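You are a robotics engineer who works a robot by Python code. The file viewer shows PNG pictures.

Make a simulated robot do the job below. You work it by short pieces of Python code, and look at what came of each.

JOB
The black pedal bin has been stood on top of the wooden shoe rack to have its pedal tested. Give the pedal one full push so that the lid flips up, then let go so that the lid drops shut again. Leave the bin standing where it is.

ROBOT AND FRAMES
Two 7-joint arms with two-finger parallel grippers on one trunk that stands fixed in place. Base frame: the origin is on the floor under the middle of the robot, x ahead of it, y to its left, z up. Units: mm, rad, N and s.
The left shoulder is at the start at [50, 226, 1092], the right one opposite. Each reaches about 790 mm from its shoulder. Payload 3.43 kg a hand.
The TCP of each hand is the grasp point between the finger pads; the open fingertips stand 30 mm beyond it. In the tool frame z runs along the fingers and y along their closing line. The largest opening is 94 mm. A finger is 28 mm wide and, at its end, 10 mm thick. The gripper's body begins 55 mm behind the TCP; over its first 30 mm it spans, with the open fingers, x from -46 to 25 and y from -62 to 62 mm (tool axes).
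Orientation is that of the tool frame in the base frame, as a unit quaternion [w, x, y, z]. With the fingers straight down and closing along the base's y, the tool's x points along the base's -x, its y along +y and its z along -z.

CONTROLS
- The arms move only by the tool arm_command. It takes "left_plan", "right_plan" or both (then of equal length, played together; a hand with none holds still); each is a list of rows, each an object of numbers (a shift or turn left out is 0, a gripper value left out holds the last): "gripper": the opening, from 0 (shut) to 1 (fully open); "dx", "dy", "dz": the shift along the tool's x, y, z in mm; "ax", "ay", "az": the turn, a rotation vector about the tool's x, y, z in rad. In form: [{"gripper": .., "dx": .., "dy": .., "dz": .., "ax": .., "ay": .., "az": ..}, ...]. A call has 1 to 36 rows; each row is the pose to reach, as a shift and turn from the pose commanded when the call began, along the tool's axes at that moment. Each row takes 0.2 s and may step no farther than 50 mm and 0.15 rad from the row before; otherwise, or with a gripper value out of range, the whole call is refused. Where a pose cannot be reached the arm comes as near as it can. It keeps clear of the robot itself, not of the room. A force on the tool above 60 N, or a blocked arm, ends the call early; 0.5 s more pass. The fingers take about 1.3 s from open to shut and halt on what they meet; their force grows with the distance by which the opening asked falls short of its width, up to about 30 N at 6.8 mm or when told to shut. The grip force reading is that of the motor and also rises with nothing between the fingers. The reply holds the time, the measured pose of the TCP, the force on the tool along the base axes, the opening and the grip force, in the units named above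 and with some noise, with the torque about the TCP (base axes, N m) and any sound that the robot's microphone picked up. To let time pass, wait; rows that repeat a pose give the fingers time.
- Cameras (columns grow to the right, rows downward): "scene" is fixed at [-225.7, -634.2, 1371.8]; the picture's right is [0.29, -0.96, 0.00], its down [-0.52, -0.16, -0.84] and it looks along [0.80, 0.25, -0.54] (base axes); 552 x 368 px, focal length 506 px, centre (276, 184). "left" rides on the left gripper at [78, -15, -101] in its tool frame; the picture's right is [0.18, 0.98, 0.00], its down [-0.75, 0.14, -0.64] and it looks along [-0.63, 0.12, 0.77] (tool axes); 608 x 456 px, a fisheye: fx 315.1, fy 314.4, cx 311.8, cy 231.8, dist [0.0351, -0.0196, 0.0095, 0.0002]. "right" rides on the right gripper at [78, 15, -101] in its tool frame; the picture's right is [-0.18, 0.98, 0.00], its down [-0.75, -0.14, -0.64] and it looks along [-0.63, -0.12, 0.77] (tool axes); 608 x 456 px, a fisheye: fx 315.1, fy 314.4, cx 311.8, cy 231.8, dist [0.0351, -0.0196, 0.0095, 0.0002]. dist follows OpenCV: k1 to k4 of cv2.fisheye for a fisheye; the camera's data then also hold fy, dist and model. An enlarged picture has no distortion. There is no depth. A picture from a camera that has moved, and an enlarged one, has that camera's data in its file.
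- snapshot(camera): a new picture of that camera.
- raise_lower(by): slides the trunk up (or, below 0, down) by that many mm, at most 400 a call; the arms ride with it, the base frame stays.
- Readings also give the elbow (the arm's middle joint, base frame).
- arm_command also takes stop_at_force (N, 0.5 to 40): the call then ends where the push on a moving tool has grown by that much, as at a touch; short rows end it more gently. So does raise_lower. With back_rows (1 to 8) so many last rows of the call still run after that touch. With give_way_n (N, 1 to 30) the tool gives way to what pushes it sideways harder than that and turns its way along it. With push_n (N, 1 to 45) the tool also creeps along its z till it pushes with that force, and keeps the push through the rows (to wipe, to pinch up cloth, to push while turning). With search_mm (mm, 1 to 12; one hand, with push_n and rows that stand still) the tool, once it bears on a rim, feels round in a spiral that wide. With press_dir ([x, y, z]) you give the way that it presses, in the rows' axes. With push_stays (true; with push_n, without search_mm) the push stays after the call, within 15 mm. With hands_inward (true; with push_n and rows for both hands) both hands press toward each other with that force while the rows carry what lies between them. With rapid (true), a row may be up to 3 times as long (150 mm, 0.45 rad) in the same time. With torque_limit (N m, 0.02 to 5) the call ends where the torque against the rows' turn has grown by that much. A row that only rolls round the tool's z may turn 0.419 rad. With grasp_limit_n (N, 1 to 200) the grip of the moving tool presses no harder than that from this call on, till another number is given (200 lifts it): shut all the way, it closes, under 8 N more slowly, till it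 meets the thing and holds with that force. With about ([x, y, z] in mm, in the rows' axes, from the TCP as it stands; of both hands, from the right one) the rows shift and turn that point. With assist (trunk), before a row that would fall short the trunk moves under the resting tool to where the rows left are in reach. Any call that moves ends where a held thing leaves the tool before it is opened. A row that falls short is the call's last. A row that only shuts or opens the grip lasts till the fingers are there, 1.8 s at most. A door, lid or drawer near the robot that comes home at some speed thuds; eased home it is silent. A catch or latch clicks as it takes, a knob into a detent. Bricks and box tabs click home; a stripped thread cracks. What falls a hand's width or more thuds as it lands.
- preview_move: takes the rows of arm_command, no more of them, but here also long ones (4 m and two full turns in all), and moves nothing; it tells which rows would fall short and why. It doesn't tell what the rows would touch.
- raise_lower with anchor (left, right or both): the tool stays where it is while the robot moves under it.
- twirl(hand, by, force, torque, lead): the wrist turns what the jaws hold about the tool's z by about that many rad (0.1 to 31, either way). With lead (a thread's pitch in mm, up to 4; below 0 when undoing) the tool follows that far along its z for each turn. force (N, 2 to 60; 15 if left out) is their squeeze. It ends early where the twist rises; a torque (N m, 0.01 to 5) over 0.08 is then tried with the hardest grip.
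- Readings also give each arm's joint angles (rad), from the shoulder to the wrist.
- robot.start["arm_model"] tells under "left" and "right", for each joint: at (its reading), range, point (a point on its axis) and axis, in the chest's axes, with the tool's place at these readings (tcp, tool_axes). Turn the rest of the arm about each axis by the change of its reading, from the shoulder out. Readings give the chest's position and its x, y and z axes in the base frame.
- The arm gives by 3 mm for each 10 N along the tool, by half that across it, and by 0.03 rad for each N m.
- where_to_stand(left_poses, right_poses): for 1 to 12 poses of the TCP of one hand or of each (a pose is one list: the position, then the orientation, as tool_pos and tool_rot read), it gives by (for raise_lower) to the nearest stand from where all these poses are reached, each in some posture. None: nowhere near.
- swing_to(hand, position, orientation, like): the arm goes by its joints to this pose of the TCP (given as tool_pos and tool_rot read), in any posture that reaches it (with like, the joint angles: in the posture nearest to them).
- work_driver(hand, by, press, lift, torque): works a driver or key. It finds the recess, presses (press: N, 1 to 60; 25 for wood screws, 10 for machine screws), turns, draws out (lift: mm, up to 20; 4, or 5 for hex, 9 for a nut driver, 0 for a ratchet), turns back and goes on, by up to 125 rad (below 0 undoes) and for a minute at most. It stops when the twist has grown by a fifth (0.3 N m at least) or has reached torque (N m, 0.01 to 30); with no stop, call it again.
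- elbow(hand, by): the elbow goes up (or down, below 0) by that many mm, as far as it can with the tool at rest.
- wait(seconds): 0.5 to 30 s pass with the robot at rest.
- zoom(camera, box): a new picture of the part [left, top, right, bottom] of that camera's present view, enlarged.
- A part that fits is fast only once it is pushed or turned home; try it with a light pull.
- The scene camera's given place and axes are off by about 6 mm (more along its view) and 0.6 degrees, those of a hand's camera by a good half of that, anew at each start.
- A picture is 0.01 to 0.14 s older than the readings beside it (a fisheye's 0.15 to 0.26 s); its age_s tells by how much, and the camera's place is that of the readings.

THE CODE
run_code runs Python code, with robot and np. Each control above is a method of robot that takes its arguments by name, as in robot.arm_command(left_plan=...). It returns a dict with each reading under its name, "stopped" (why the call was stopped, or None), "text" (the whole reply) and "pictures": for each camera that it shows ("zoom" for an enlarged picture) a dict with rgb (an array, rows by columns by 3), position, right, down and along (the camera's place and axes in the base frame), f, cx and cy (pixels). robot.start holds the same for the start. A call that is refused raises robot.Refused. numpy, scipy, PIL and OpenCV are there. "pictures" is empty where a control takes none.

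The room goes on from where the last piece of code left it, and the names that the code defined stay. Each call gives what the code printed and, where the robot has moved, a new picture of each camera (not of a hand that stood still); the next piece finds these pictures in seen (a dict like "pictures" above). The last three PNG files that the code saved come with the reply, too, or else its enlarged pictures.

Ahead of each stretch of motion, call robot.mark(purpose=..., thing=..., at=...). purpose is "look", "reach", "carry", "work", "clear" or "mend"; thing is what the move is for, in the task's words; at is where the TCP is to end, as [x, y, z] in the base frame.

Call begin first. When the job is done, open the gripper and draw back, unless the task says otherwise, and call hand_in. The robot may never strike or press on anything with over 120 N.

Request:
begin()

```text
The code runs in /workdir/runs/start0.
clock: 0.0
left_tool_pos: [402.8, -75.3, 1017.4]
left_tool_rot: [0.0, 0.0, 1.0, 0.0]
left_ft_force: [0.5, -0.7, -0.2]
left_wrist_torque: [0.01, -0.02, 0.02]
left_finger_gap: 93.9
left_finger_force: 0.0
left_joint angles: [1.869, 0.019, -1.546, 1.428, -1.279, 1.642, -1.717]
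left_elbow: [341.0, 210.7, 1181.4]
right_tool_pos: [258.4, -396.3, 1107.0]
right_tool_rot: [0.0, -0.001, 1.0, 0.0]
right_ft_force: [0.3, -0.1, 0.2]
right_wrist_torque: [-0.01, -0.03, 0.02]
right_finger_gap: 94.1
right_finger_force: 0.0
right_joint angles: [0.51, 2.274, -0.182, 2.079, 2.302, -1.611, 0.271]
right_elbow: [-25.9, -458.0, 1269.8]
trunk travel left (down, up): [-120.0, 147.0]
chest position: [0.9, -0.6, 1092.0]
chest axes: [[1.0, 0.0004, 0.0], [-0.0004, 1.0, 0.0], [0.0, 0.0, 1.0]]
at 0 s; pictures: scene, right, left
```

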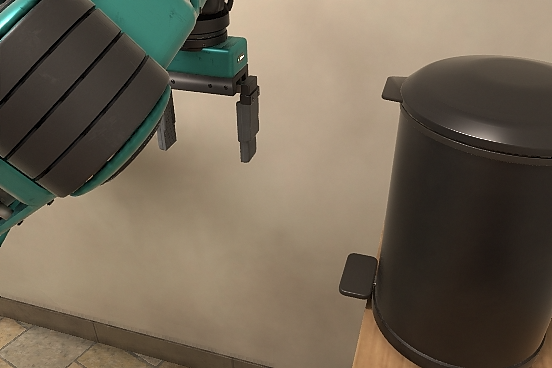

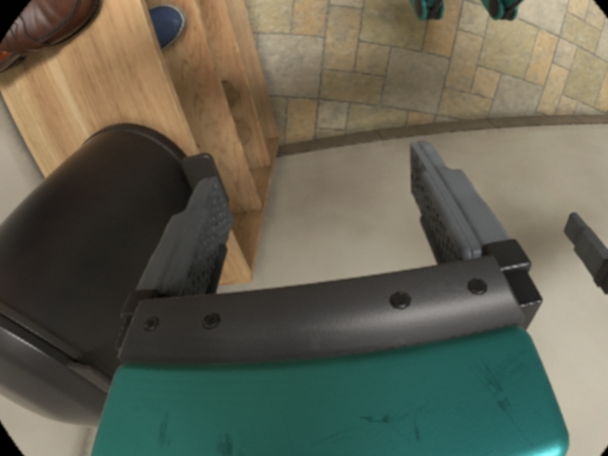

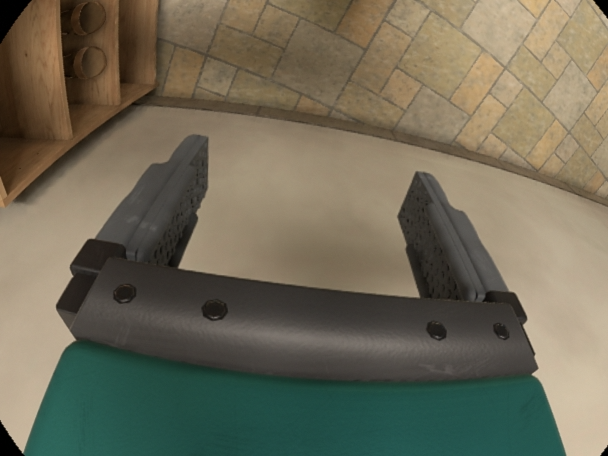

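```python
import numpy as np, cv2
from PIL import Image
print(robot.start.keys())
for k,p in robot.start['pictures'].items():
    print(k,{a:(b if a!='rgb' else b.shape) for a,b in p.items()})
print(robot.start['arm_model'])
z1=robot.zoom(camera='scene',box=[320,235,412,327])
z2=robot.zoom(camera='right',box=[150,120,260,230])
z3=robot.zoom(camera='scene',box=[340,30,552,200])
for z in (z1,z2,z3):
    print({a:(b if a!='rgb' else b.shape) for a,b in z['pictures']['zoom'].items()})
```

```text
dict_keys(['stopped', 'text', 'clock', 'left_tool_pos', 'left_tool_rot', 'left_ft_force', 'left_wrist_torque', 'left_finger_gap', 'left_finger_force', 'left_joint angles', 'left_elbow', 'right_tool_pos', 'right_tool_rot', 'right_ft_force', 'right_wrist_torque', 'right_finger_gap', 'right_finger_force', 'right_joint angles', 'right_elbow', 'trunk travel left (down, up)', 'chest position', 'chest axes', 'pictures', 'arm_model'])
scene {'position': array([-225.7, -634.2, 1371.8]), 'right': array([ 0.2934, -0.956 ,  0.    ]), 'down': array([-0.5173, -0.1587, -0.841 ]), 'along': array([ 0.804 ,  0.2467, -0.5411]), 'f': 505.5, 'cx': 276.0, 'cy': 184.0, 'age_s': 0.049, 'rgb': (368, 552, 3)}
right {'position': array([ 182.1, -381.7, 1207.1]), 'right': array([ 0.1808,  0.9835, -0.0024]), 'down': array([ 0.7536, -0.137 ,  0.643 ]), 'along': array([ 0.632 , -0.1181, -0.7659]), 'f': 315.1, 'cx': 311.8, 'cy': 231.8, 'fy': 314.4, 'dist': array([ 0.0351, -0.0196,  0.0095,  0.0002]), 'model': 'fisheye', 'age_s': 0.26, 'rgb': (456, 608, 3)}
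left {'position': array([ 324.9,  -89. , 1120.3]), 'right': array([-1.851e-01,  9.827e-01,  3.000e-04]), 'down': array([0.7543, 0.1419, 0.6409]), 'along': array([ 0.6299,  0.1189, -0.7676]), 'f': 315.1, 'cx': 311.8, 'cy': 231.8, 'fy': 314.4, 'dist': array([ 0.0351, -0.0196,  0.0095,  0.0002]), 'model': 'fisheye', 'age_s': 0.224, 'rgb': (456, 608, 3)}
{'left': {'at': [1.86837, 0.01885, -1.54549, 1.4275, -1.27968, 1.64201, -1.7181], 'range': [[-1.15192, 2.96706], [-0.40143, 2.56563], [-2.56563, 2.56563], [0.03491, 2.51327], [-2.86234, 2.86234], [-2.00713, 2.00713], [-3.00197, 3.00197]], 'point': [[50.0, 161.2, 0.0], [50.0, 225.6, 0.0], [137.1, 227.3, 26.7], [340.6, 211.3, 89.7], [373.3, 121.8, 102.1], [402.7, -75.5, 116.3], [402.7, -75.5, 61.3]], 'axis': [[0.0, -1.0, 0.0], [-0.2933, 0.0, 0.956], [-0.9559, -0.0188, -0.2932], [0.2936, -0.0252, -0.9556], [-0.147, 0.9866, -0.0712], [0.9891, 0.1473, -0.0002], [0.0002, 0.0001, 1.0]], 'slides': [False, False, False, False, False, False, False], 'tcp': [402.7, -75.5, -73.7], 'tool_axes': [[-1.0, -0.0005, 0.0002], [-0.0005, 1.0, -0.0001], [-0.0002, -0.0001, -1.0]]}, 'right': {'at': [0.51033, 2.27486, -0.18169, 2.07886, 2.30191, -1.61042, 0.26983], 'range': [[-1.15192, 2.96706], [-0.40143, 2.56563], [-2.56563, 2.56563], [0.03491, 2.51327], [-2.86234, 2.86234], [-2.00713, 2.00713], [-3.00197, 3.00197]], 'point': [[50.0, -161.2, 0.0], [50.0, -225.6, 0.0], [21.2, -295.1, 51.5], [-27.5, -459.5, 178.8], [66.5, -448.7, 195.9], [258.9, -395.0, 203.9], [258.9, -395.1, 148.9]], 'axis': [[0.0, -1.0, 0.0], [-0.8726, 0.0, -0.4884], [-0.3162, -0.7622, 0.5648], [-0.2084, 0.6367, 0.7424], [0.9624, 0.2686, 0.0399], [0.2687, -0.9632, 0.0021], [0.0008, -0.002, -1.0]], 'slides': [False, False, False, False, False, False, False], 'tcp': [259.0, -395.4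, 13.9], 'tool_axes': [[-1.0, -0.0022, -0.0008], [-0.0022, 1.0, -0.002], [0.0008, -0.002, -1.0]]}}
{'position': array([-225.7, -634.2, 1371.8]), 'right': array([ 0.2934, -0.956 ,  0.    ]), 'down': array([-0.5173, -0.1587, -0.841 ]), 'along': array([ 0.804 ,  0.2467, -0.5411]), 'f': 2022.1, 'cx': -84.0, 'cy': -204.0, 'age_s': 0.049, 'rgb': (368, 552, 3)}
{'position': array([ 182.1, -381.7, 1207.1]), 'right': array([ 0.1808,  0.9835, -0.0024]), 'down': array([ 0.7536, -0.137 ,  0.643 ]), 'along': array([ 0.632 , -0.1181, -0.7659]), 'f': 1453.9, 'cx': 848.8, 'cy': 602.0, 'age_s': 0.26, 'rgb': (608, 608, 3)}
{'position': array([-225.7, -634.2, 1371.8]), 'right': array([ 0.2934, -0.956 ,  0.    ]), 'down': array([-0.5173, -0.1587, -0.841 ]), 'along': array([ 0.804 ,  0.2467, -0.5411]), 'f': 1094.3, 'cx': -45.5, 'cy': 333.4, 'age_s': 0.049, 'rgb': (368, 552, 3)}
at 0 s; pictures: 002_zoom.png, 003_zoom.png, 004_zoom.png
```

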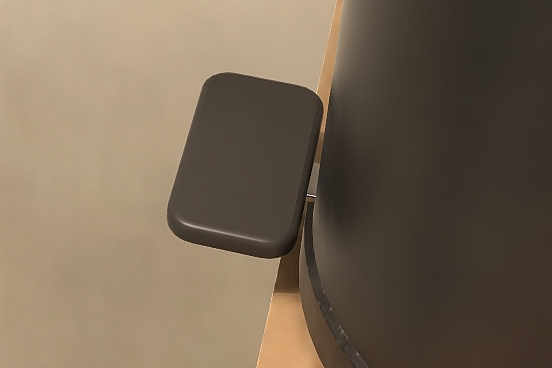

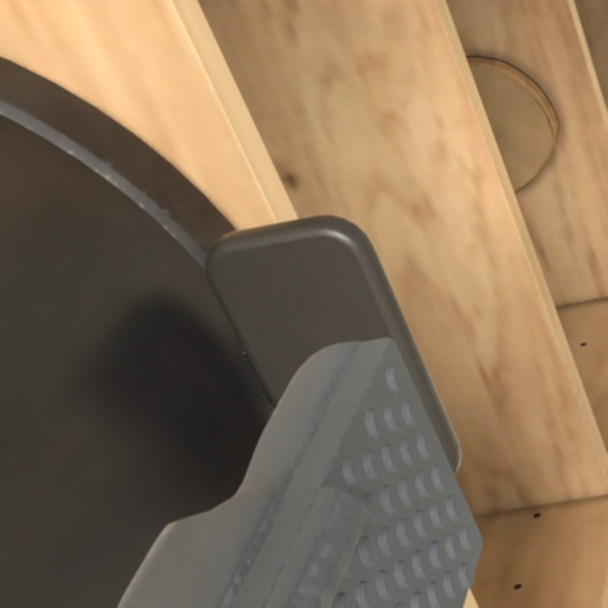

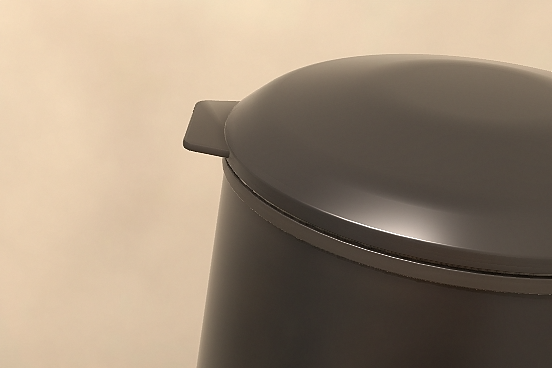

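```python
def ray(p,u,v):
    if p.get('model')=='fisheye':
        K=np.array([[p['f'],0,p['cx']],[0,p['fy'],p['cy']],[0,0,1]])
        x,y=cv2.fisheye.undistortPoints(np.array([[[u,v]]],float),K,np.array(p['dist']))[0,0]
    else:
        x=(u-p['cx'])/p['f'];y=(v-p['cy'])/p['f']
    d=x*np.array(p['right'])+y*np.array(p['down'])+np.array(p['along'])
    return np.array(p['position']),d/np.linalg.norm(d)
def proj(p,X):
    X=np.atleast_2d(X)-p['position']
    c=np.stack([X@p['right'],X@p['down'],X@p['along']],1)
    if p.get('model')=='fisheye':
        K=np.array([[p['f'],0,p['cx']],[0,p['fy'],p['cy']],[0,0,1]])
        return cv2.fisheye.distortPoints((c[:,:2]/c[:,2:])[None],K,np.array(p['dist']))[0]
    return c[:,:2]/c[:,2:]*p['f']+[p['cx'],p['cy']]
def tri(*rs):
    A=np.zeros((3,3));b=np.zeros(3)
    for o,d in rs:
        M=np.eye(3)-np.outer(d,d);A+=M;b+=M@o
    X=np.linalg.solve(A,b)
    return X.round(1),[round(float(np.linalg.norm(np.cross(X-o,d))),1) for o,d in rs]
def onz(r,z):
    o,d=r;return (o+d*(z-o[2])/d[2]).round(1)
S=z1['pictures']['zoom'];R=z2['pictures']['zoom'];S3=z3['pictures']['zoom']
print('near outer',tri(ray(S,175,220),ray(R,340,236)))
print('near inner',tri(ray(S,287,238),ray(R,216,256)))
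print('far outer',tri(ray(S,209,78),ray(R,455,465)))
for n,p in robot.start['pictures'].items():
    Image.fromarray(p['rgb']).resize((p['rgb'].shape[1]*2,p['rgb'].shape[0]*2),Image.LANCZOS).save(n+'2.png')
```

```text
near outer (array([ 343. , -563.3,  814.7]), [0.5, 0.5])
near inner (array([ 344.7, -604.5,  813.4]), [2.8, 2.8])
far outer (array([ 427.8, -560.3,  813.9]), [2.1, 2.1])
at 0 s; pictures: scene2.png, right2.png, left2.png
```

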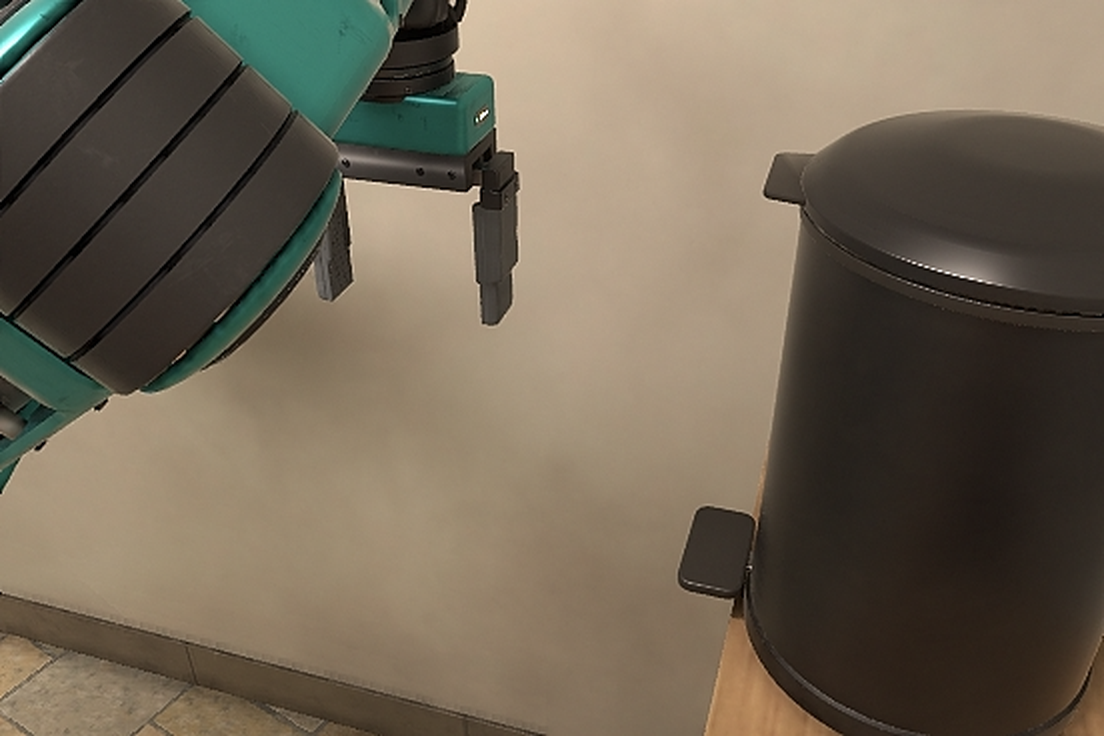

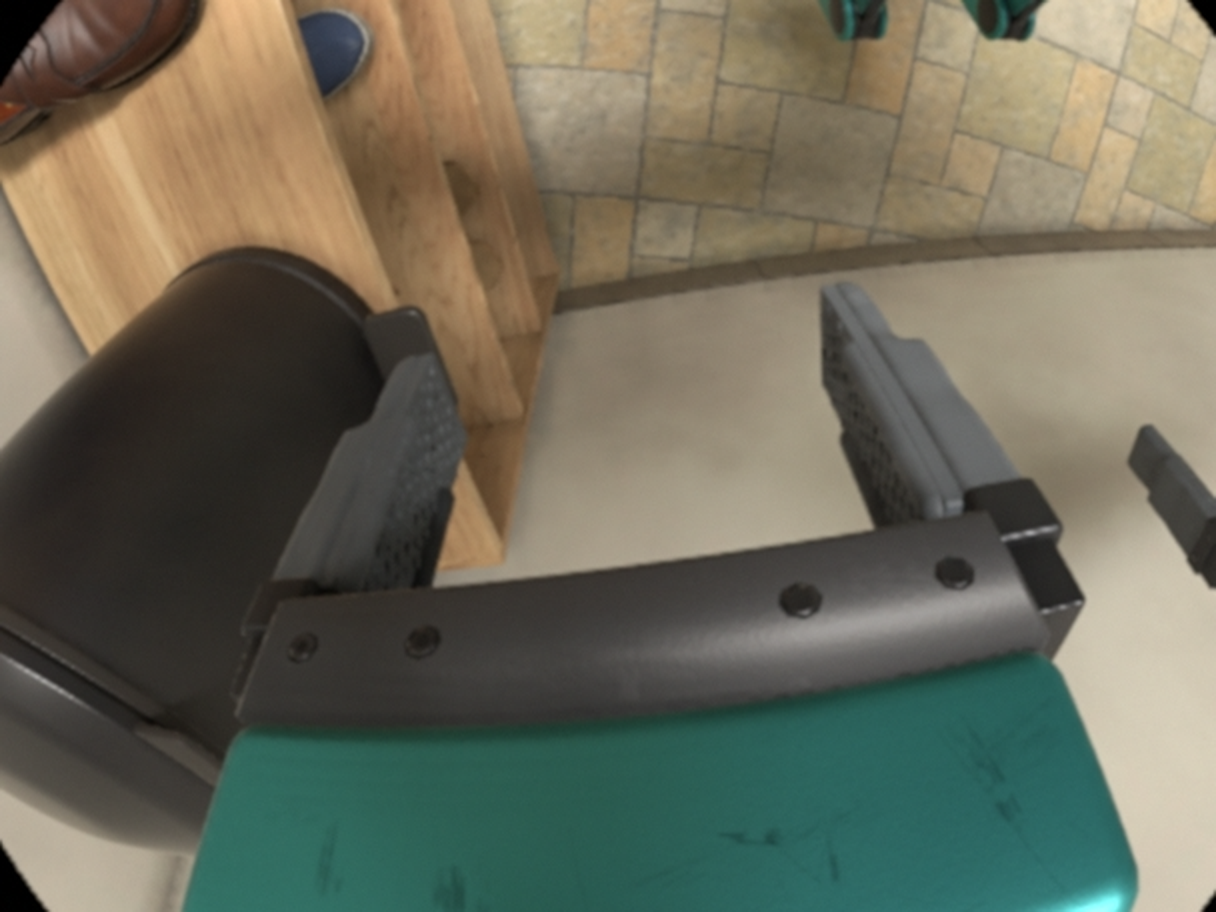

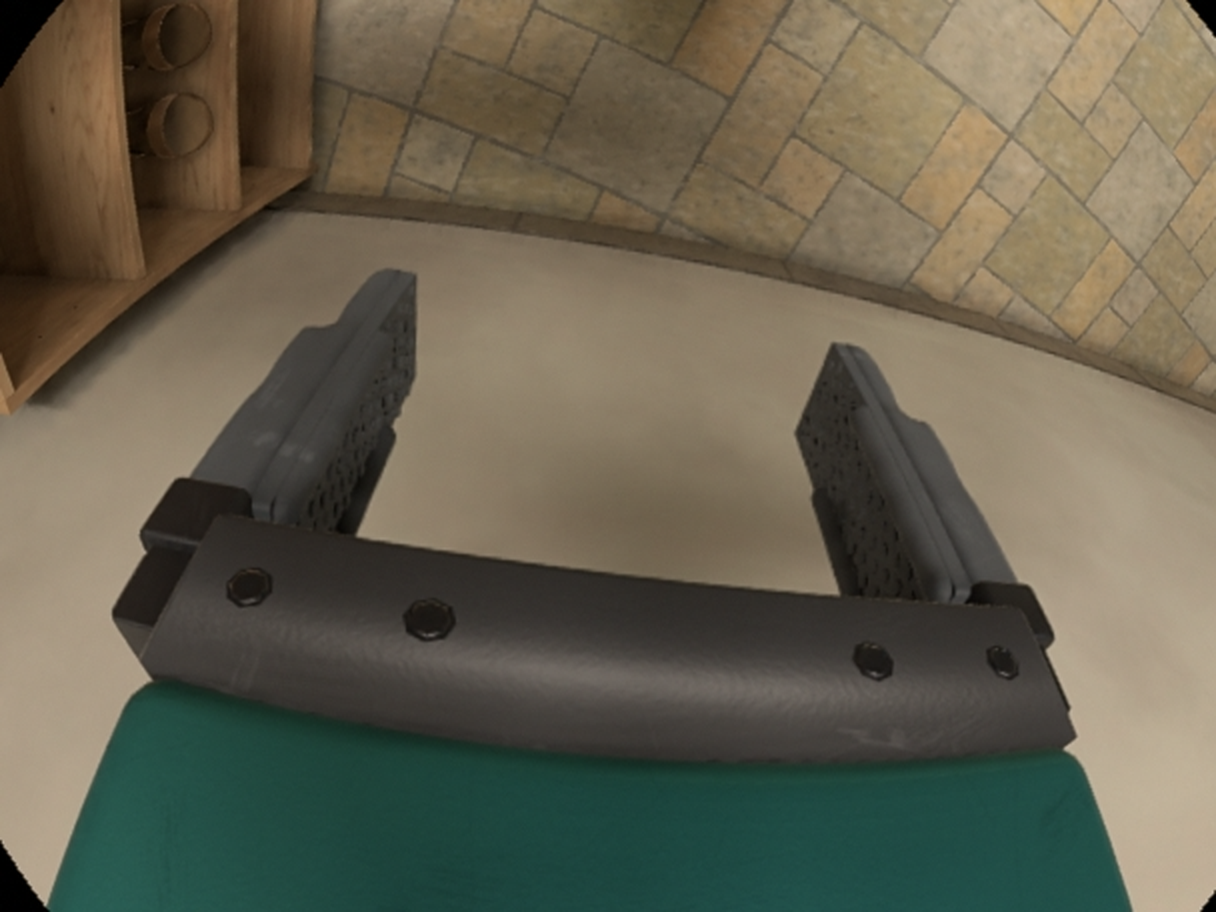

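```python
P=robot.start['pictures'];sc=P['scene'];rc=P['right'];lc=P['left']
for uv in [(168,215),(205,76),(320,92),(290,245),(245,160)]:
    print('pedal',uv,onz(ray(S,*uv),815))
print('tab near outer',tri(ray(S3,184,146),ray(rc,80,366)), tri(ray(S3,184,146),ray(rc,86,366)))
print('rack corner',tri(ray(rc,252,281),ray(lc,4,204)))
for z in (760,770,780,790):
    print(z,'edge',onz(ray(S,257,367),z),onz(ray(S,337,0),z),onz(ray(R,180,10),z),onz(ray(R,277,220),z))
print('wall', onz(ray(lc,300,116),0),onz(ray(lc,400,135),0),onz(ray(rc,400,128),0), onz(ray(sc,95,342),0))
# bin base ring
for z in (775,):
    pts=np.array([onz(ray(sc,u/2,v/2),z) for u,v in [(745,620),(760,665),(800,705),(850,735),(1090,690),(1060,730)]])
    print(pts)
    pts=np.array([onz(ray(rc,u/2,v/2),z) for u,v in [(180,277),(215,252),(250,246),(300,256),(340,280),(370,310)]])
    print(pts)
z4=robot.zoom(camera='right',box=[0,280,150,430])
z5=robot.zoom(camera='scene',box=[340,230,552,368])
```

```text
pedal (168, 215) [ 345.1 -560.5  815. ]
pedal (205, 76) [ 430.  -559.6  815. ]
pedal (320, 92) [ 433.9 -607.   815. ]
pedal (290, 245) [ 343.  -607.7  815. ]
pedal (245, 160) [ 384.3 -583.9  815. ]
tab near outer (array([ 343.9, -590.3, 1133.4]), [1.2, 1.2]) (array([ 349.3, -589.9, 1130.7]), [1.7, 1.7])
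rack corner (array([ 632.2, -588.8,  791.4]), [0.3, 0.3])
760 edge [ 330.2 -602.2  760. ] [ 568.8 -603.3  760. ] [ 287.5 -605.9  760. ] [ 355.8 -606.2  760. ]
770 edge [ 321.1 -602.8  770. ] [ 555.8 -603.8  770. ] [ 285.1 -600.9  770. ] [ 351.9 -601.2  770. ]
780 edge [ 312.  -603.3  780. ] [ 542.9 -604.3  780. ] [ 282.8 -595.8  780. ] [ 348.1 -596.1  780. ]
790 edge [ 302.9 -603.8  790. ] [ 529.9 -604.8  790. ] [ 280.4 -590.8  790. ] [ 344.2 -591.1  790. ]
wall [708.6 -60.3   0. ] [703.9 327.9   0. ] [ 695.5 -111.7    0. ] [691.  286.2   0. ]
[[ 355.5 -614.6  775. ]
 [ 313.7 -631.6  775. ]
 [ 285.4 -663.8  775. ]
 [ 269.8 -699.6  775. ]
 [ 361.1 -864.8  775. ]
 [ 317.2 -840.   775. ]]
[[ 269.6 -778.7  775. ]
 [ 260.8 -731.4  775. ]
 [ 266.6 -696.2  775. ]
 [ 287.8 -656.1  775. ]
 [ 316.3 -630.9  775. ]
 [ 347.2 -616.3  775. ]]
at 0 s; pictures: 005_zoom.png, 006_zoom.png
```

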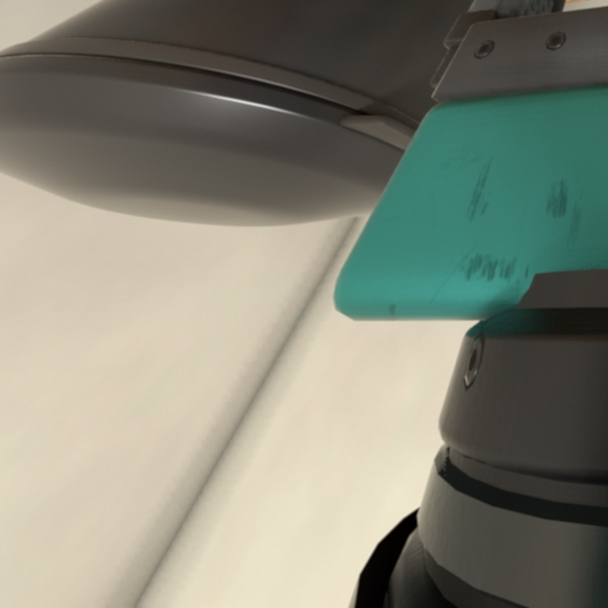

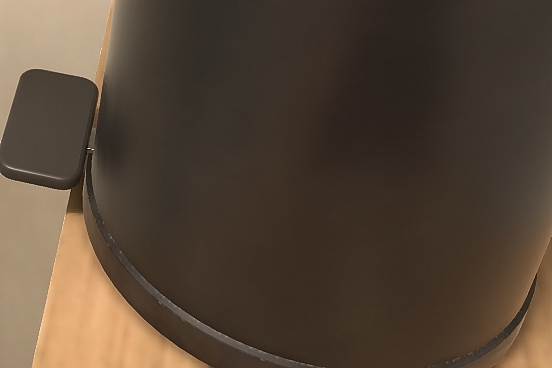

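```python
from scipy.spatial.transform import Rotation as Rot
def q2R(q): return Rot.from_quat([q[1],q[2],q[3],q[0]])
def R2q(r):
    q=r.as_quat();return [q[3],q[0],q[1],q[2]]
def rows_to(p0,R0,p1,R1,n,g=None,ease=True):
    p0=np.array(p0,float);p1=np.array(p1,float)
    d=R0.inv().apply(p1-p0);rv=(R0.inv()*R1).as_rotvec()
    out=[]
    for i in range(1,n+1):
        t=i/n
        s=t*t*(3-2*t) if ease else t
        r=dict(zip(['dx','dy','dz','ax','ay','az'],map(float,np.r_[d*s,rv*s])))
        if g is not None: r['gripper']=float(g)
        out.append(r)
    return out
th=np.radians(35);s,c=np.sin(th),np.cos(th)
Rp=Rot.from_matrix(np.array([[-1,0,0],[0,c,-s],[0,-s,-c]]).T)
p0=robot.start['right_tool_pos'];R0=q2R(robot.start['right_tool_rot'])
hover=np.array([386,-570,868.])
rows=rows_to(p0,R0,hover,Rp,13,g=0)
print(robot.preview_move(right_plan=rows)['text'])
print(robot.preview_move(right_plan=rows+rows_to(p0,R0,hover-[0,0,65],Rp,1))['text'])
print(robot.where_to_stand(right_poses=[list(hover)+R2q(Rp),list(hover-[0,0,65])+R2q(Rp)])['text'])
```

```text
every row is in reach
every row is in reach
by: 0.0
at 0 s; pictures: scene
```

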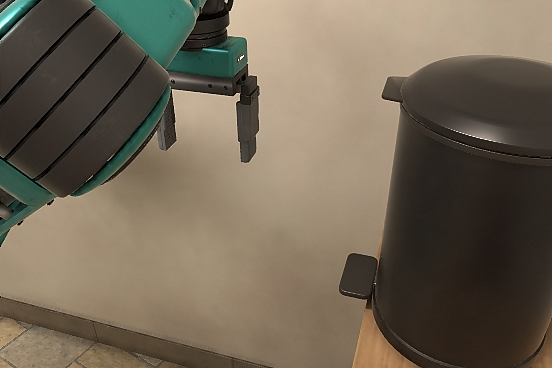

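```python
robot.mark(purpose='reach',thing='pedal of the black pedal bin',at=[float(v) for v in hover])
r=robot.arm_command(right_plan=rows)
print(r['text'])
za=robot.zoom(camera='scene',box=[300,200,420,320])
zb=robot.zoom(camera='right',box=[220,90,400,270])
```

```text
clock: 3.0
left_tool_pos: [402.7, -75.4, 1017.4]
left_tool_rot: [0.0, -0.001, 1.0, 0.0]
left_ft_force: [0.4, 0.5, -0.8]
left_wrist_torque: [0.04, 0.03, 0.02]
left_finger_gap: 93.9
left_finger_force: 0.0
left_joint angles: [1.868, 0.019, -1.546, 1.429, -1.281, 1.641, -1.717]
left_elbow: [340.9, 212.8, 1181.5]
right_tool_pos: [386.4, -570.4, 868.3]
right_tool_rot: [0.001, 0.001, 0.954, -0.299]
right_ft_force: [0.1, 0.9, 0.4]
right_wrist_torque: [-0.01, 0.02, -0.02]
right_finger_gap: 0.0
right_finger_force: 23.1
right_joint angles: [-0.634, 2.108, 0.007, 1.733, 1.311, -1.105, 0.578]
right_elbow: [160.0, -486.6, 1208.1]
right joints allow a turn about the tool's z of: [2.443, -3.491]
trunk travel left (down, up): [-120.0, 147.0]
chest position: [0.1, -0.5, 1092.9]
chest axes: [[1.0, 0.0, 0.0001], [0.0, 1.0, 0.0001], [-0.0001, -0.0001, 1.0]]
at 3 s; pictures: scene, right, 012_zoom.png, 013_zoom.png
```

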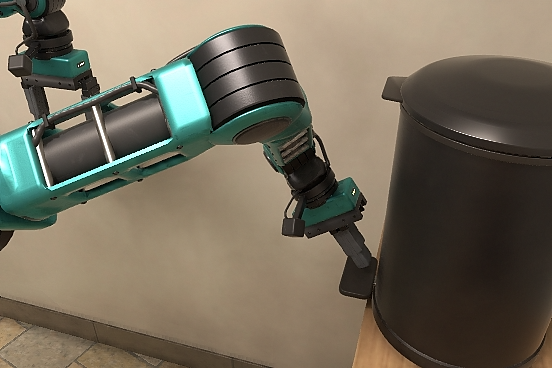

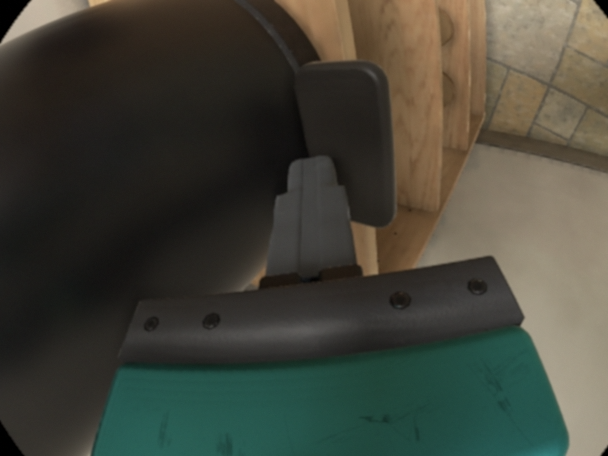

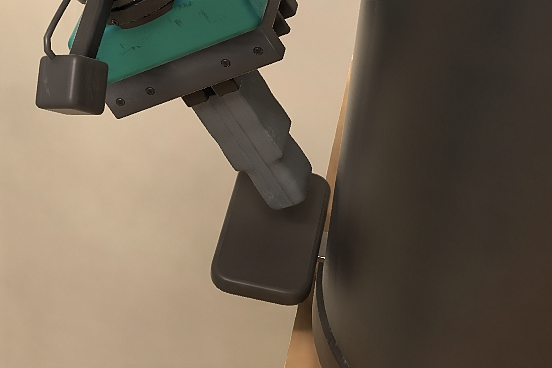

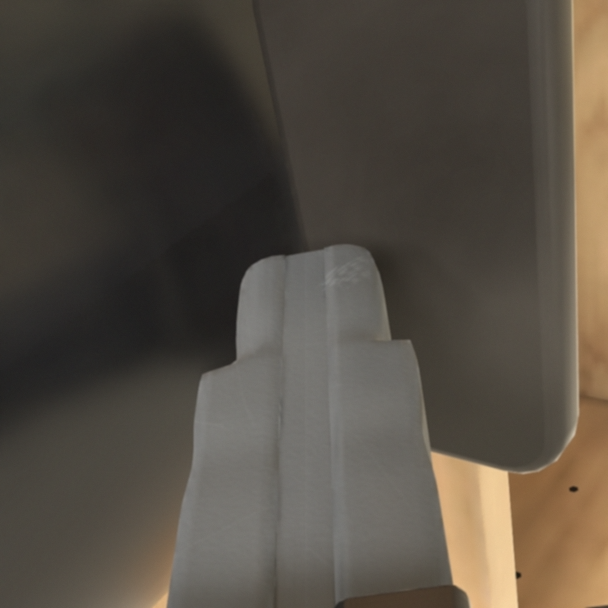

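```python
rc2=seen['right']
print('near outer',tri(ray(S,175,220),ray(R,340,236),ray(rc2,379,69)),tri(ray(R,340,236),ray(rc2,379,69)))
print('near inner',tri(ray(S,287,238),ray(R,216,256),ray(rc2,299,71)),tri(ray(R,216,256),ray(rc2,299,71)))
print('far outer',tri(ray(S,209,78),ray(R,455,465),ray(rc2,391,222)),tri(ray(R,455,465),ray(rc2,391,222)))
for z in (810,815,820):
    print(z,[onz(ray(rc2,*uv),z) for uv in [(379,69),(299,71),(391,222)]])
Rn=q2R(r['right_tool_rot']);pn=np.array(r['right_tool_pos'])
tips=pn+Rn.apply([[12,8,30],[-12,8,30],[12,-8,30]])
print(tips,proj(rc2,tips),proj(za['pictures']['zoom'],tips))
print('tip',tri(ray(rc2,327,157),ray(za['pictures']['zoom'],274,208)))
```

```text
near outer (array([ 340.9, -562.4,  815.9]), [1.7, 1.1, 2.3]) (array([ 334.9, -553.6,  832.9]), [0.7, 0.7])
near inner (array([ 341.1, -603.7,  816.6]), [3.6, 3.1, 2.4]) (array([ 335.5, -592.4,  830.4]), [0.1, 0.1])
far outer (array([ 426.6, -560.7,  814.3]), [2.4, 2.1, 1.6]) (array([ 429.1, -562.2,  809.2]), [1.3, 1.3])
810 [array([ 340.2, -563.7,  810. ]), array([ 340.2, -608.9,  810. ]), array([ 428.7, -563.3,  810. ])]
815 [array([ 339.1, -561.3,  815. ]), array([ 339. , -604.9,  815. ]), array([ 424.1, -560.9,  815. ])]
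820 [array([ 337.9, -559. ,  820. ]), array([ 337.8, -600.8,  820. ]), array([ 419.6, -558.6,  820. ])]
[[ 374.45942458 -580.93844899  839.07049861]
 [ 398.45932854 -580.96990412  839.13067155]
 [ 374.41930929 -594.07620826  848.20273121]] [[324.8813545  158.81468748]
 [332.65552105 201.32333697]
 [290.57084067 164.52637374]] [[265.93440546 206.22953362]
 [273.64963489 176.05653924]
 [293.63343489 197.79257353]]
tip (array([ 377.6, -584.2,  834.5]), [1.4, 1.4])
at 3 s; pictures: none, as the robot has not moved
```

```python
def shift_rows(Rc,ds):
    return [dict(zip(['dx','dy','dz'],map(float,Rc.inv().apply(d)))) for d in ds]
robot.mark(purpose='work',thing='pedal of the black pedal bin',at=[385.,-568.,815.])
zs=[5,10,15,19,22,25,28,31,34,36,38]
rows=shift_rows(Rp,[[-1*min(1,z/19),2*min(1,z/19),-z] for z in zs])
r=robot.arm_command(right_plan=rows,stop_at_force=30)
print(r['text'])
za=robot.zoom(camera='scene',box=[300,220,420,340])
```

```text
clock: 5.7
left_tool_pos: [401.4, -75.2, 1018.6]
left_tool_rot: [0.0, -0.001, 1.0, -0.001]
left_ft_force: [0.7, 0.6, -0.3]
left_wrist_torque: [-0.01, 0.04, -0.01]
left_finger_gap: 93.9
left_finger_force: 0.0
left_joint angles: [1.869, 0.019, -1.545, 1.428, -1.279, 1.642, -1.717]
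left_elbow: [342.3, 209.3, 1180.1]
right_tool_pos: [385.6, -568.4, 834.9]
right_tool_rot: [0.001, 0.002, 0.951, -0.308]
right_ft_force: [-1.9, -2.1, 10.2]
right_wrist_torque: [-0.2, 0.08, -0.04]
right_finger_gap: 0.0
right_finger_force: 23.3
right_joint angles: [-0.77, 2.133, 0.038, 1.716, 1.265, -1.047, 0.67]
right_elbow: [175.2, -479.9, 1194.2]
right joints allow a turn about the tool's z of: [2.443, -3.665]
trunk travel left (down, up): [-120.0, 147.0]
chest position: [-0.6, 1.5, 1091.7]
chest axes: [[1.0, 0.0, 0.0009], [0.0, 1.0, -0.0008], [-0.0009, 0.0008, 1.0]]
heard: click
at 6 s; pictures: scene, right, 016_zoom.png
```

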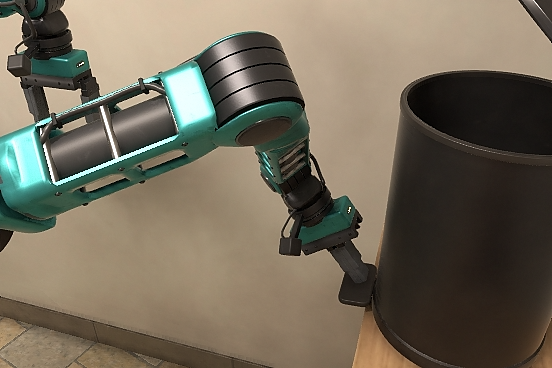

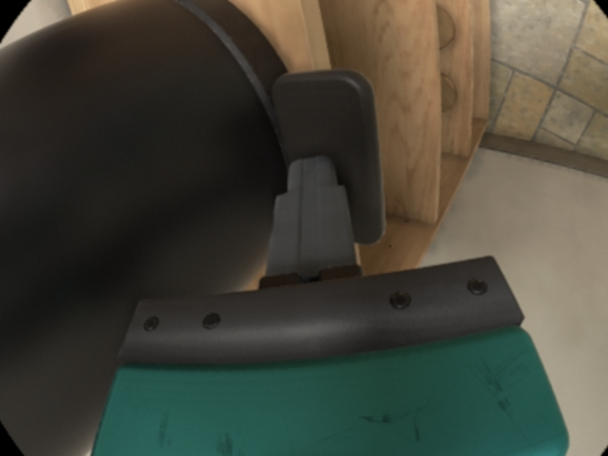

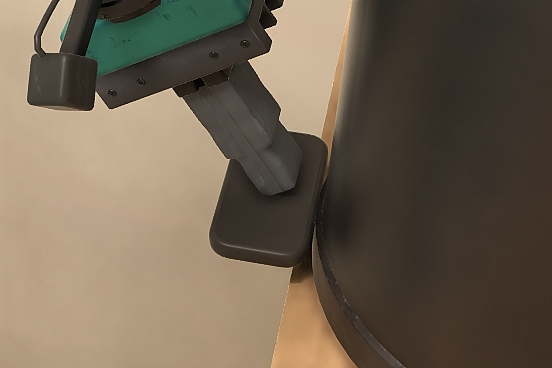

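```python
sc2=seen['scene']
rim=np.array([onz(ray(sc2,*uv),1125) for uv in [(401,98),(415,80),(450,71),(500,72),(540,79),(415,120),(450,140),(500,153),(545,157)]])
A=np.c_[2*rim[:,:2],np.ones(len(rim))];sol=np.linalg.lstsq(A,(rim[:,:2]**2).sum(1),rcond=None)[0]
cx,cy=sol[:2];rad=np.sqrt(sol[2]+cx*cx+cy*cy);print(cx,cy,rad)
def overlay(p,name):
    im=cv2.copyMakeBorder(p['rgb'].copy(),150,0,0,200,cv2.BORDER_CONSTANT)
    t=np.linspace(0,2*np.pi,200)
    for a,col in zip((30,45,60,75,90),[(255,0,0),(0,255,0),(0,128,255),(255,255,0),(255,0,255)]):
        l=rad+5+rad*np.sin(t);ar=np.radians(a)
        X=np.c_[cx+rad*np.cos(t),cy-rad-5+l*np.cos(ar),1127+l*np.sin(ar)]
        cv2.polylines(im,[(proj(p,X)+[0,150]).astype(np.int32)],True,col,1)
    Image.fromarray(im).save(name)
overlay(sc2,'ov.png')
```

```text
382.52482908691616 -730.5962584080712 121.2751307400057
at 6 s; pictures: ov.png
```

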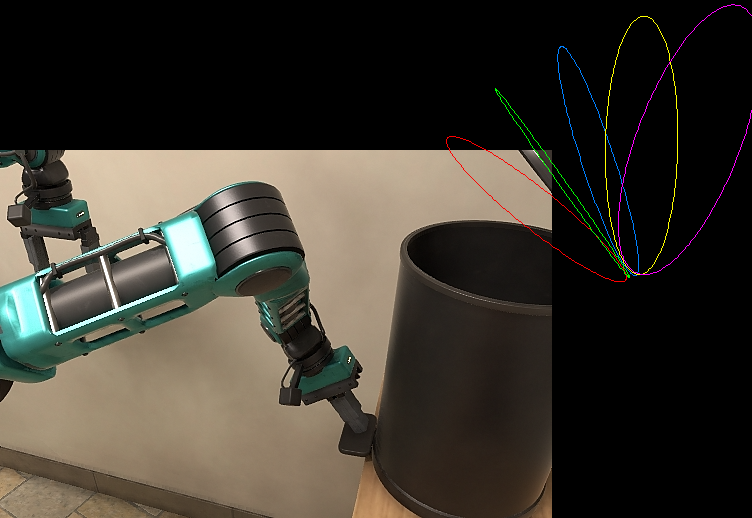

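```python
robot.mark(purpose='work',thing='pedal of the black pedal bin',at=[385.,-568.,822.])
rows=shift_rows(Rp,[[0,0,-z] for z in (2.5,5,7.5,10,12,13.5,15)])
r=robot.arm_command(right_plan=rows,stop_at_force=15)
print(r['text'])
za=robot.zoom(camera='scene',box=[340,230,552,368])
```

```text
clock: 7.5
left_tool_pos: [402.1, -74.5, 1019.5]
left_tool_rot: [0.001, 0.0, 1.0, -0.001]
left_ft_force: [-0.5, -0.1, -0.2]
left_wrist_torque: [0.03, 0.02, 0.01]
left_finger_gap: 93.9
left_finger_force: 0.1
left_joint angles: [1.869, 0.019, -1.546, 1.428, -1.279, 1.642, -1.717]
left_elbow: [342.3, 209.3, 1180.1]
right_tool_pos: [386.2, -568.0, 823.2]
right_tool_rot: [0.0, 0.001, 0.95, -0.311]
right_ft_force: [-4.7, -5.9, 19.5]
right_wrist_torque: [-0.37, 0.16, -0.08]
right_finger_gap: 0.0
right_finger_force: 23.6
right_joint angles: [-0.833, 2.138, 0.063, 1.696, 1.248, -1.03, 0.698]
right_elbow: [183.3, -483.6, 1188.9]
right joints allow a turn about the tool's z of: [2.443, -3.665]
trunk travel left (down, up): [-120.0, 147.0]
chest position: [-1.9, 1.2, 1092.5]
chest axes: [[1.0, 0.0, 0.0017], [0.0, 1.0, -0.0014], [-0.0017, 0.0014, 1.0]]
at 7 s; pictures: scene, right, 019_zoom.png
```

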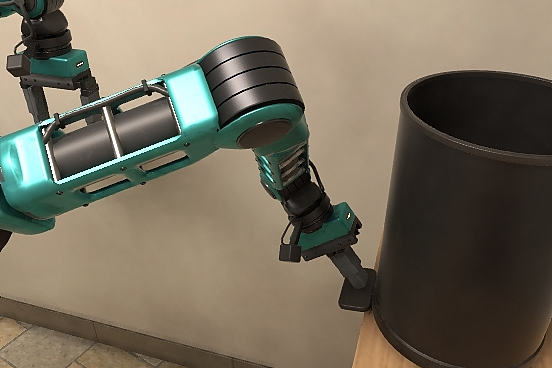

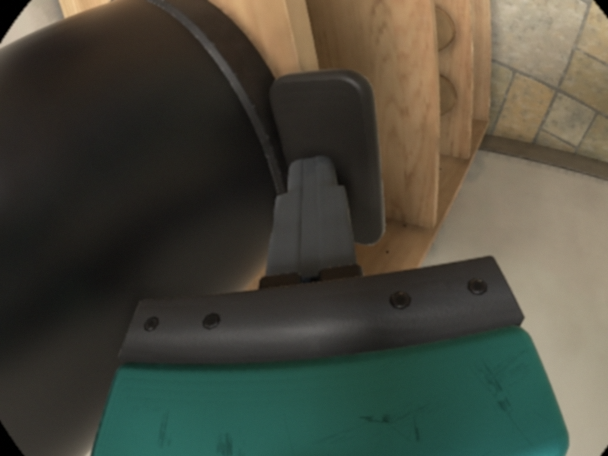

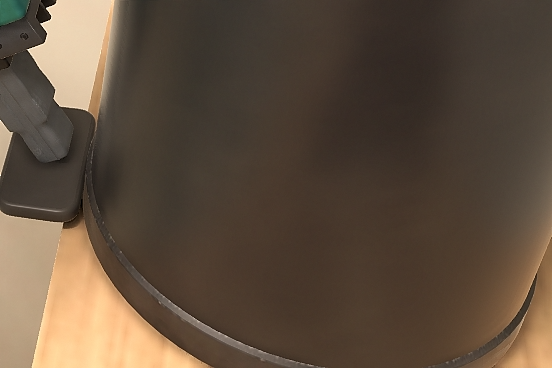

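```python
zb0=robot.zoom(camera='scene',box=[320,260,412,322])
robot.mark(purpose='work',thing='pedal of the black pedal bin',at=[386.,-568.,821.])
rows=shift_rows(Rp,[[0,0,-z] for z in (1,2,3)])
r=robot.arm_command(right_plan=rows,stop_at_force=12)
print(r['text'])
zb1=robot.zoom(camera='scene',box=[320,260,412,322])
zc=robot.zoom(camera='scene',box=[340,230,552,368])
```

```text
clock: 8.2
left_tool_pos: [402.4, -72.9, 1020.4]
left_tool_rot: [0.001, -0.001, 1.0, -0.001]
left_ft_force: [-0.3, 0.2, 0.0]
left_wrist_torque: [0.01, 0.04, -0.01]
left_finger_gap: 93.9
left_finger_force: 0.0
left_joint angles: [1.868, 0.019, -1.546, 1.428, -1.279, 1.642, -1.717]
left_elbow: [342.3, 212.8, 1182.1]
right_tool_pos: [386.2, -569.3, 822.5]
right_tool_rot: [0.0, 0.002, 0.95, -0.312]
right_ft_force: [-5.8, -3.5, 24.6]
right_wrist_torque: [-0.39, 0.15, -0.07]
right_finger_gap: 0.0
right_finger_force: 23.3
right_joint angles: [-0.84, 2.14, 0.066, 1.693, 1.243, -1.03, 0.705]
right_elbow: [186.6, -480.4, 1187.5]
right joints allow a turn about the tool's z of: [2.443, -3.665]
trunk travel left (down, up): [-120.0, 147.0]
chest position: [-1.1, 1.3, 1092.5]
chest axes: [[1.0, 0.0, 0.0021], [0.0, 1.0, -0.0022], [-0.0021, 0.0022, 1.0]]
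at 8 s; pictures: scene, 021_zoom.png, 023_zoom.png, 024_zoom.png
```

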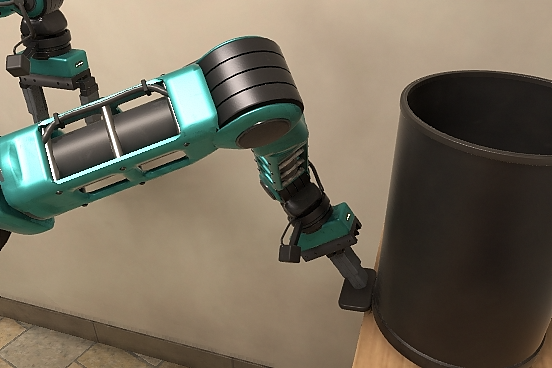

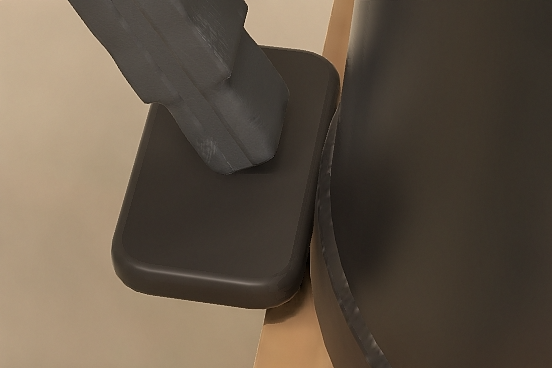

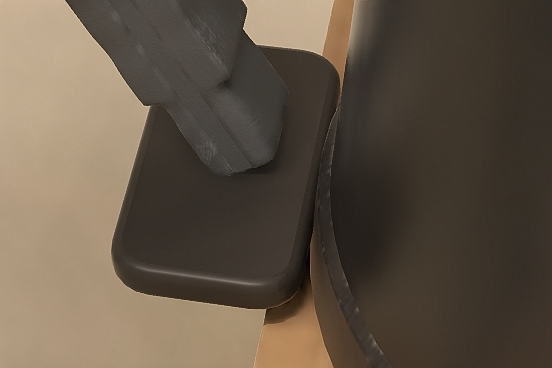

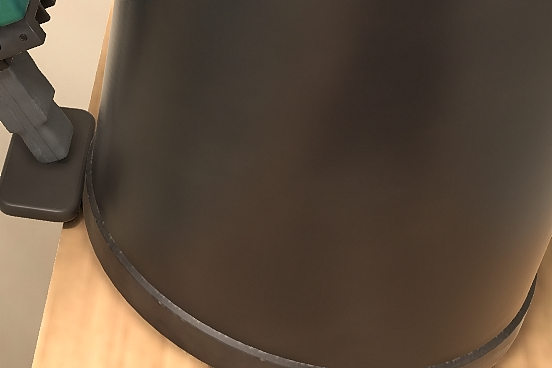

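```python
ds=[[0,0,5],[0,0,11],[0,0,17],[0,0,23],[0,0,29],[0,0,36],[0,4,47],[-4,16,63],[-11,36,82],[-20,60,102],[-29,82,120],[-36,99,134],[-41,110,143],[-44,116,148],[-45,118,150]]
rows=shift_rows(Rp,ds)
for x in rows[8:]: x['gripper']=1.0
print(robot.preview_move(right_plan=rows)['text'])
robot.mark(purpose='clear',thing='pedal of the black pedal bin',at=[340.,-450.,962.])
r=robot.arm_command(right_plan=rows)
print(r['text'])
e1=robot.zoom(camera='scene',box=[320,235,412,327])
e3=robot.zoom(camera='scene',box=[340,30,552,200])
```

```text
every row is in reach
clock: 11.7
left_tool_pos: [402.2, -75.4, 1019.6]
left_tool_rot: [0.0, 0.0, 1.0, 0.0]
left_ft_force: [0.6, 0.1, -0.4]
left_wrist_torque: [-0.02, 0.01, 0.0]
left_finger_gap: 93.9
left_finger_force: 0.1
left_joint angles: [1.868, 0.019, -1.546, 1.428, -1.281, 1.642, -1.717]
left_elbow: [342.3, 212.8, 1182.1]
right_tool_pos: [340.6, -449.3, 961.1]
right_tool_rot: [0.001, 0.002, 0.953, -0.302]
right_ft_force: [0.8, -1.1, 0.4]
right_wrist_torque: [0.04, 0.0, 0.02]
right_finger_gap: 93.6
right_finger_force: 0.1
right_joint angles: [-0.276, 2.264, 0.017, 2.176, 1.497, -1.367, 0.787]
right_elbow: [125.0, -460.1, 1272.1]
right joints allow a turn about the tool's z of: [2.269, -3.665]
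trunk travel left (down, up): [-120.0, 147.0]
chest position: [-0.1, 0.8, 1093.3]
chest axes: [[1.0, 0.0, 0.0], [0.0, 1.0, 0.0], [0.0, 0.0, 1.0]]
heard: thud
at 12 s; pictures: scene, right, 028_zoom.png, 029_zoom.png
```

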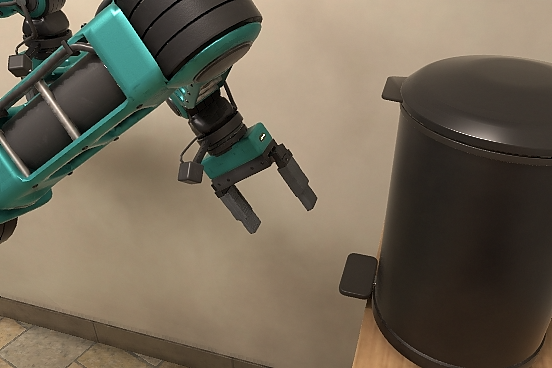

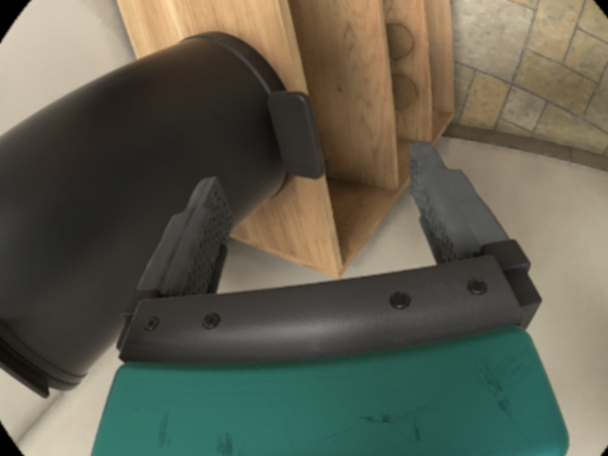

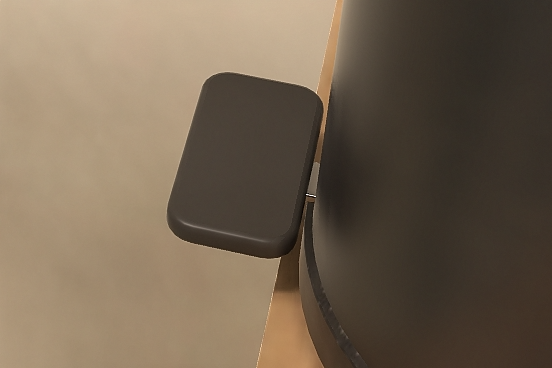

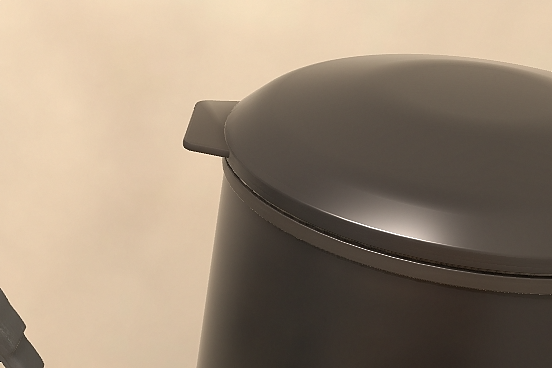

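Request:
hand_in()

```text
Handed in.
```

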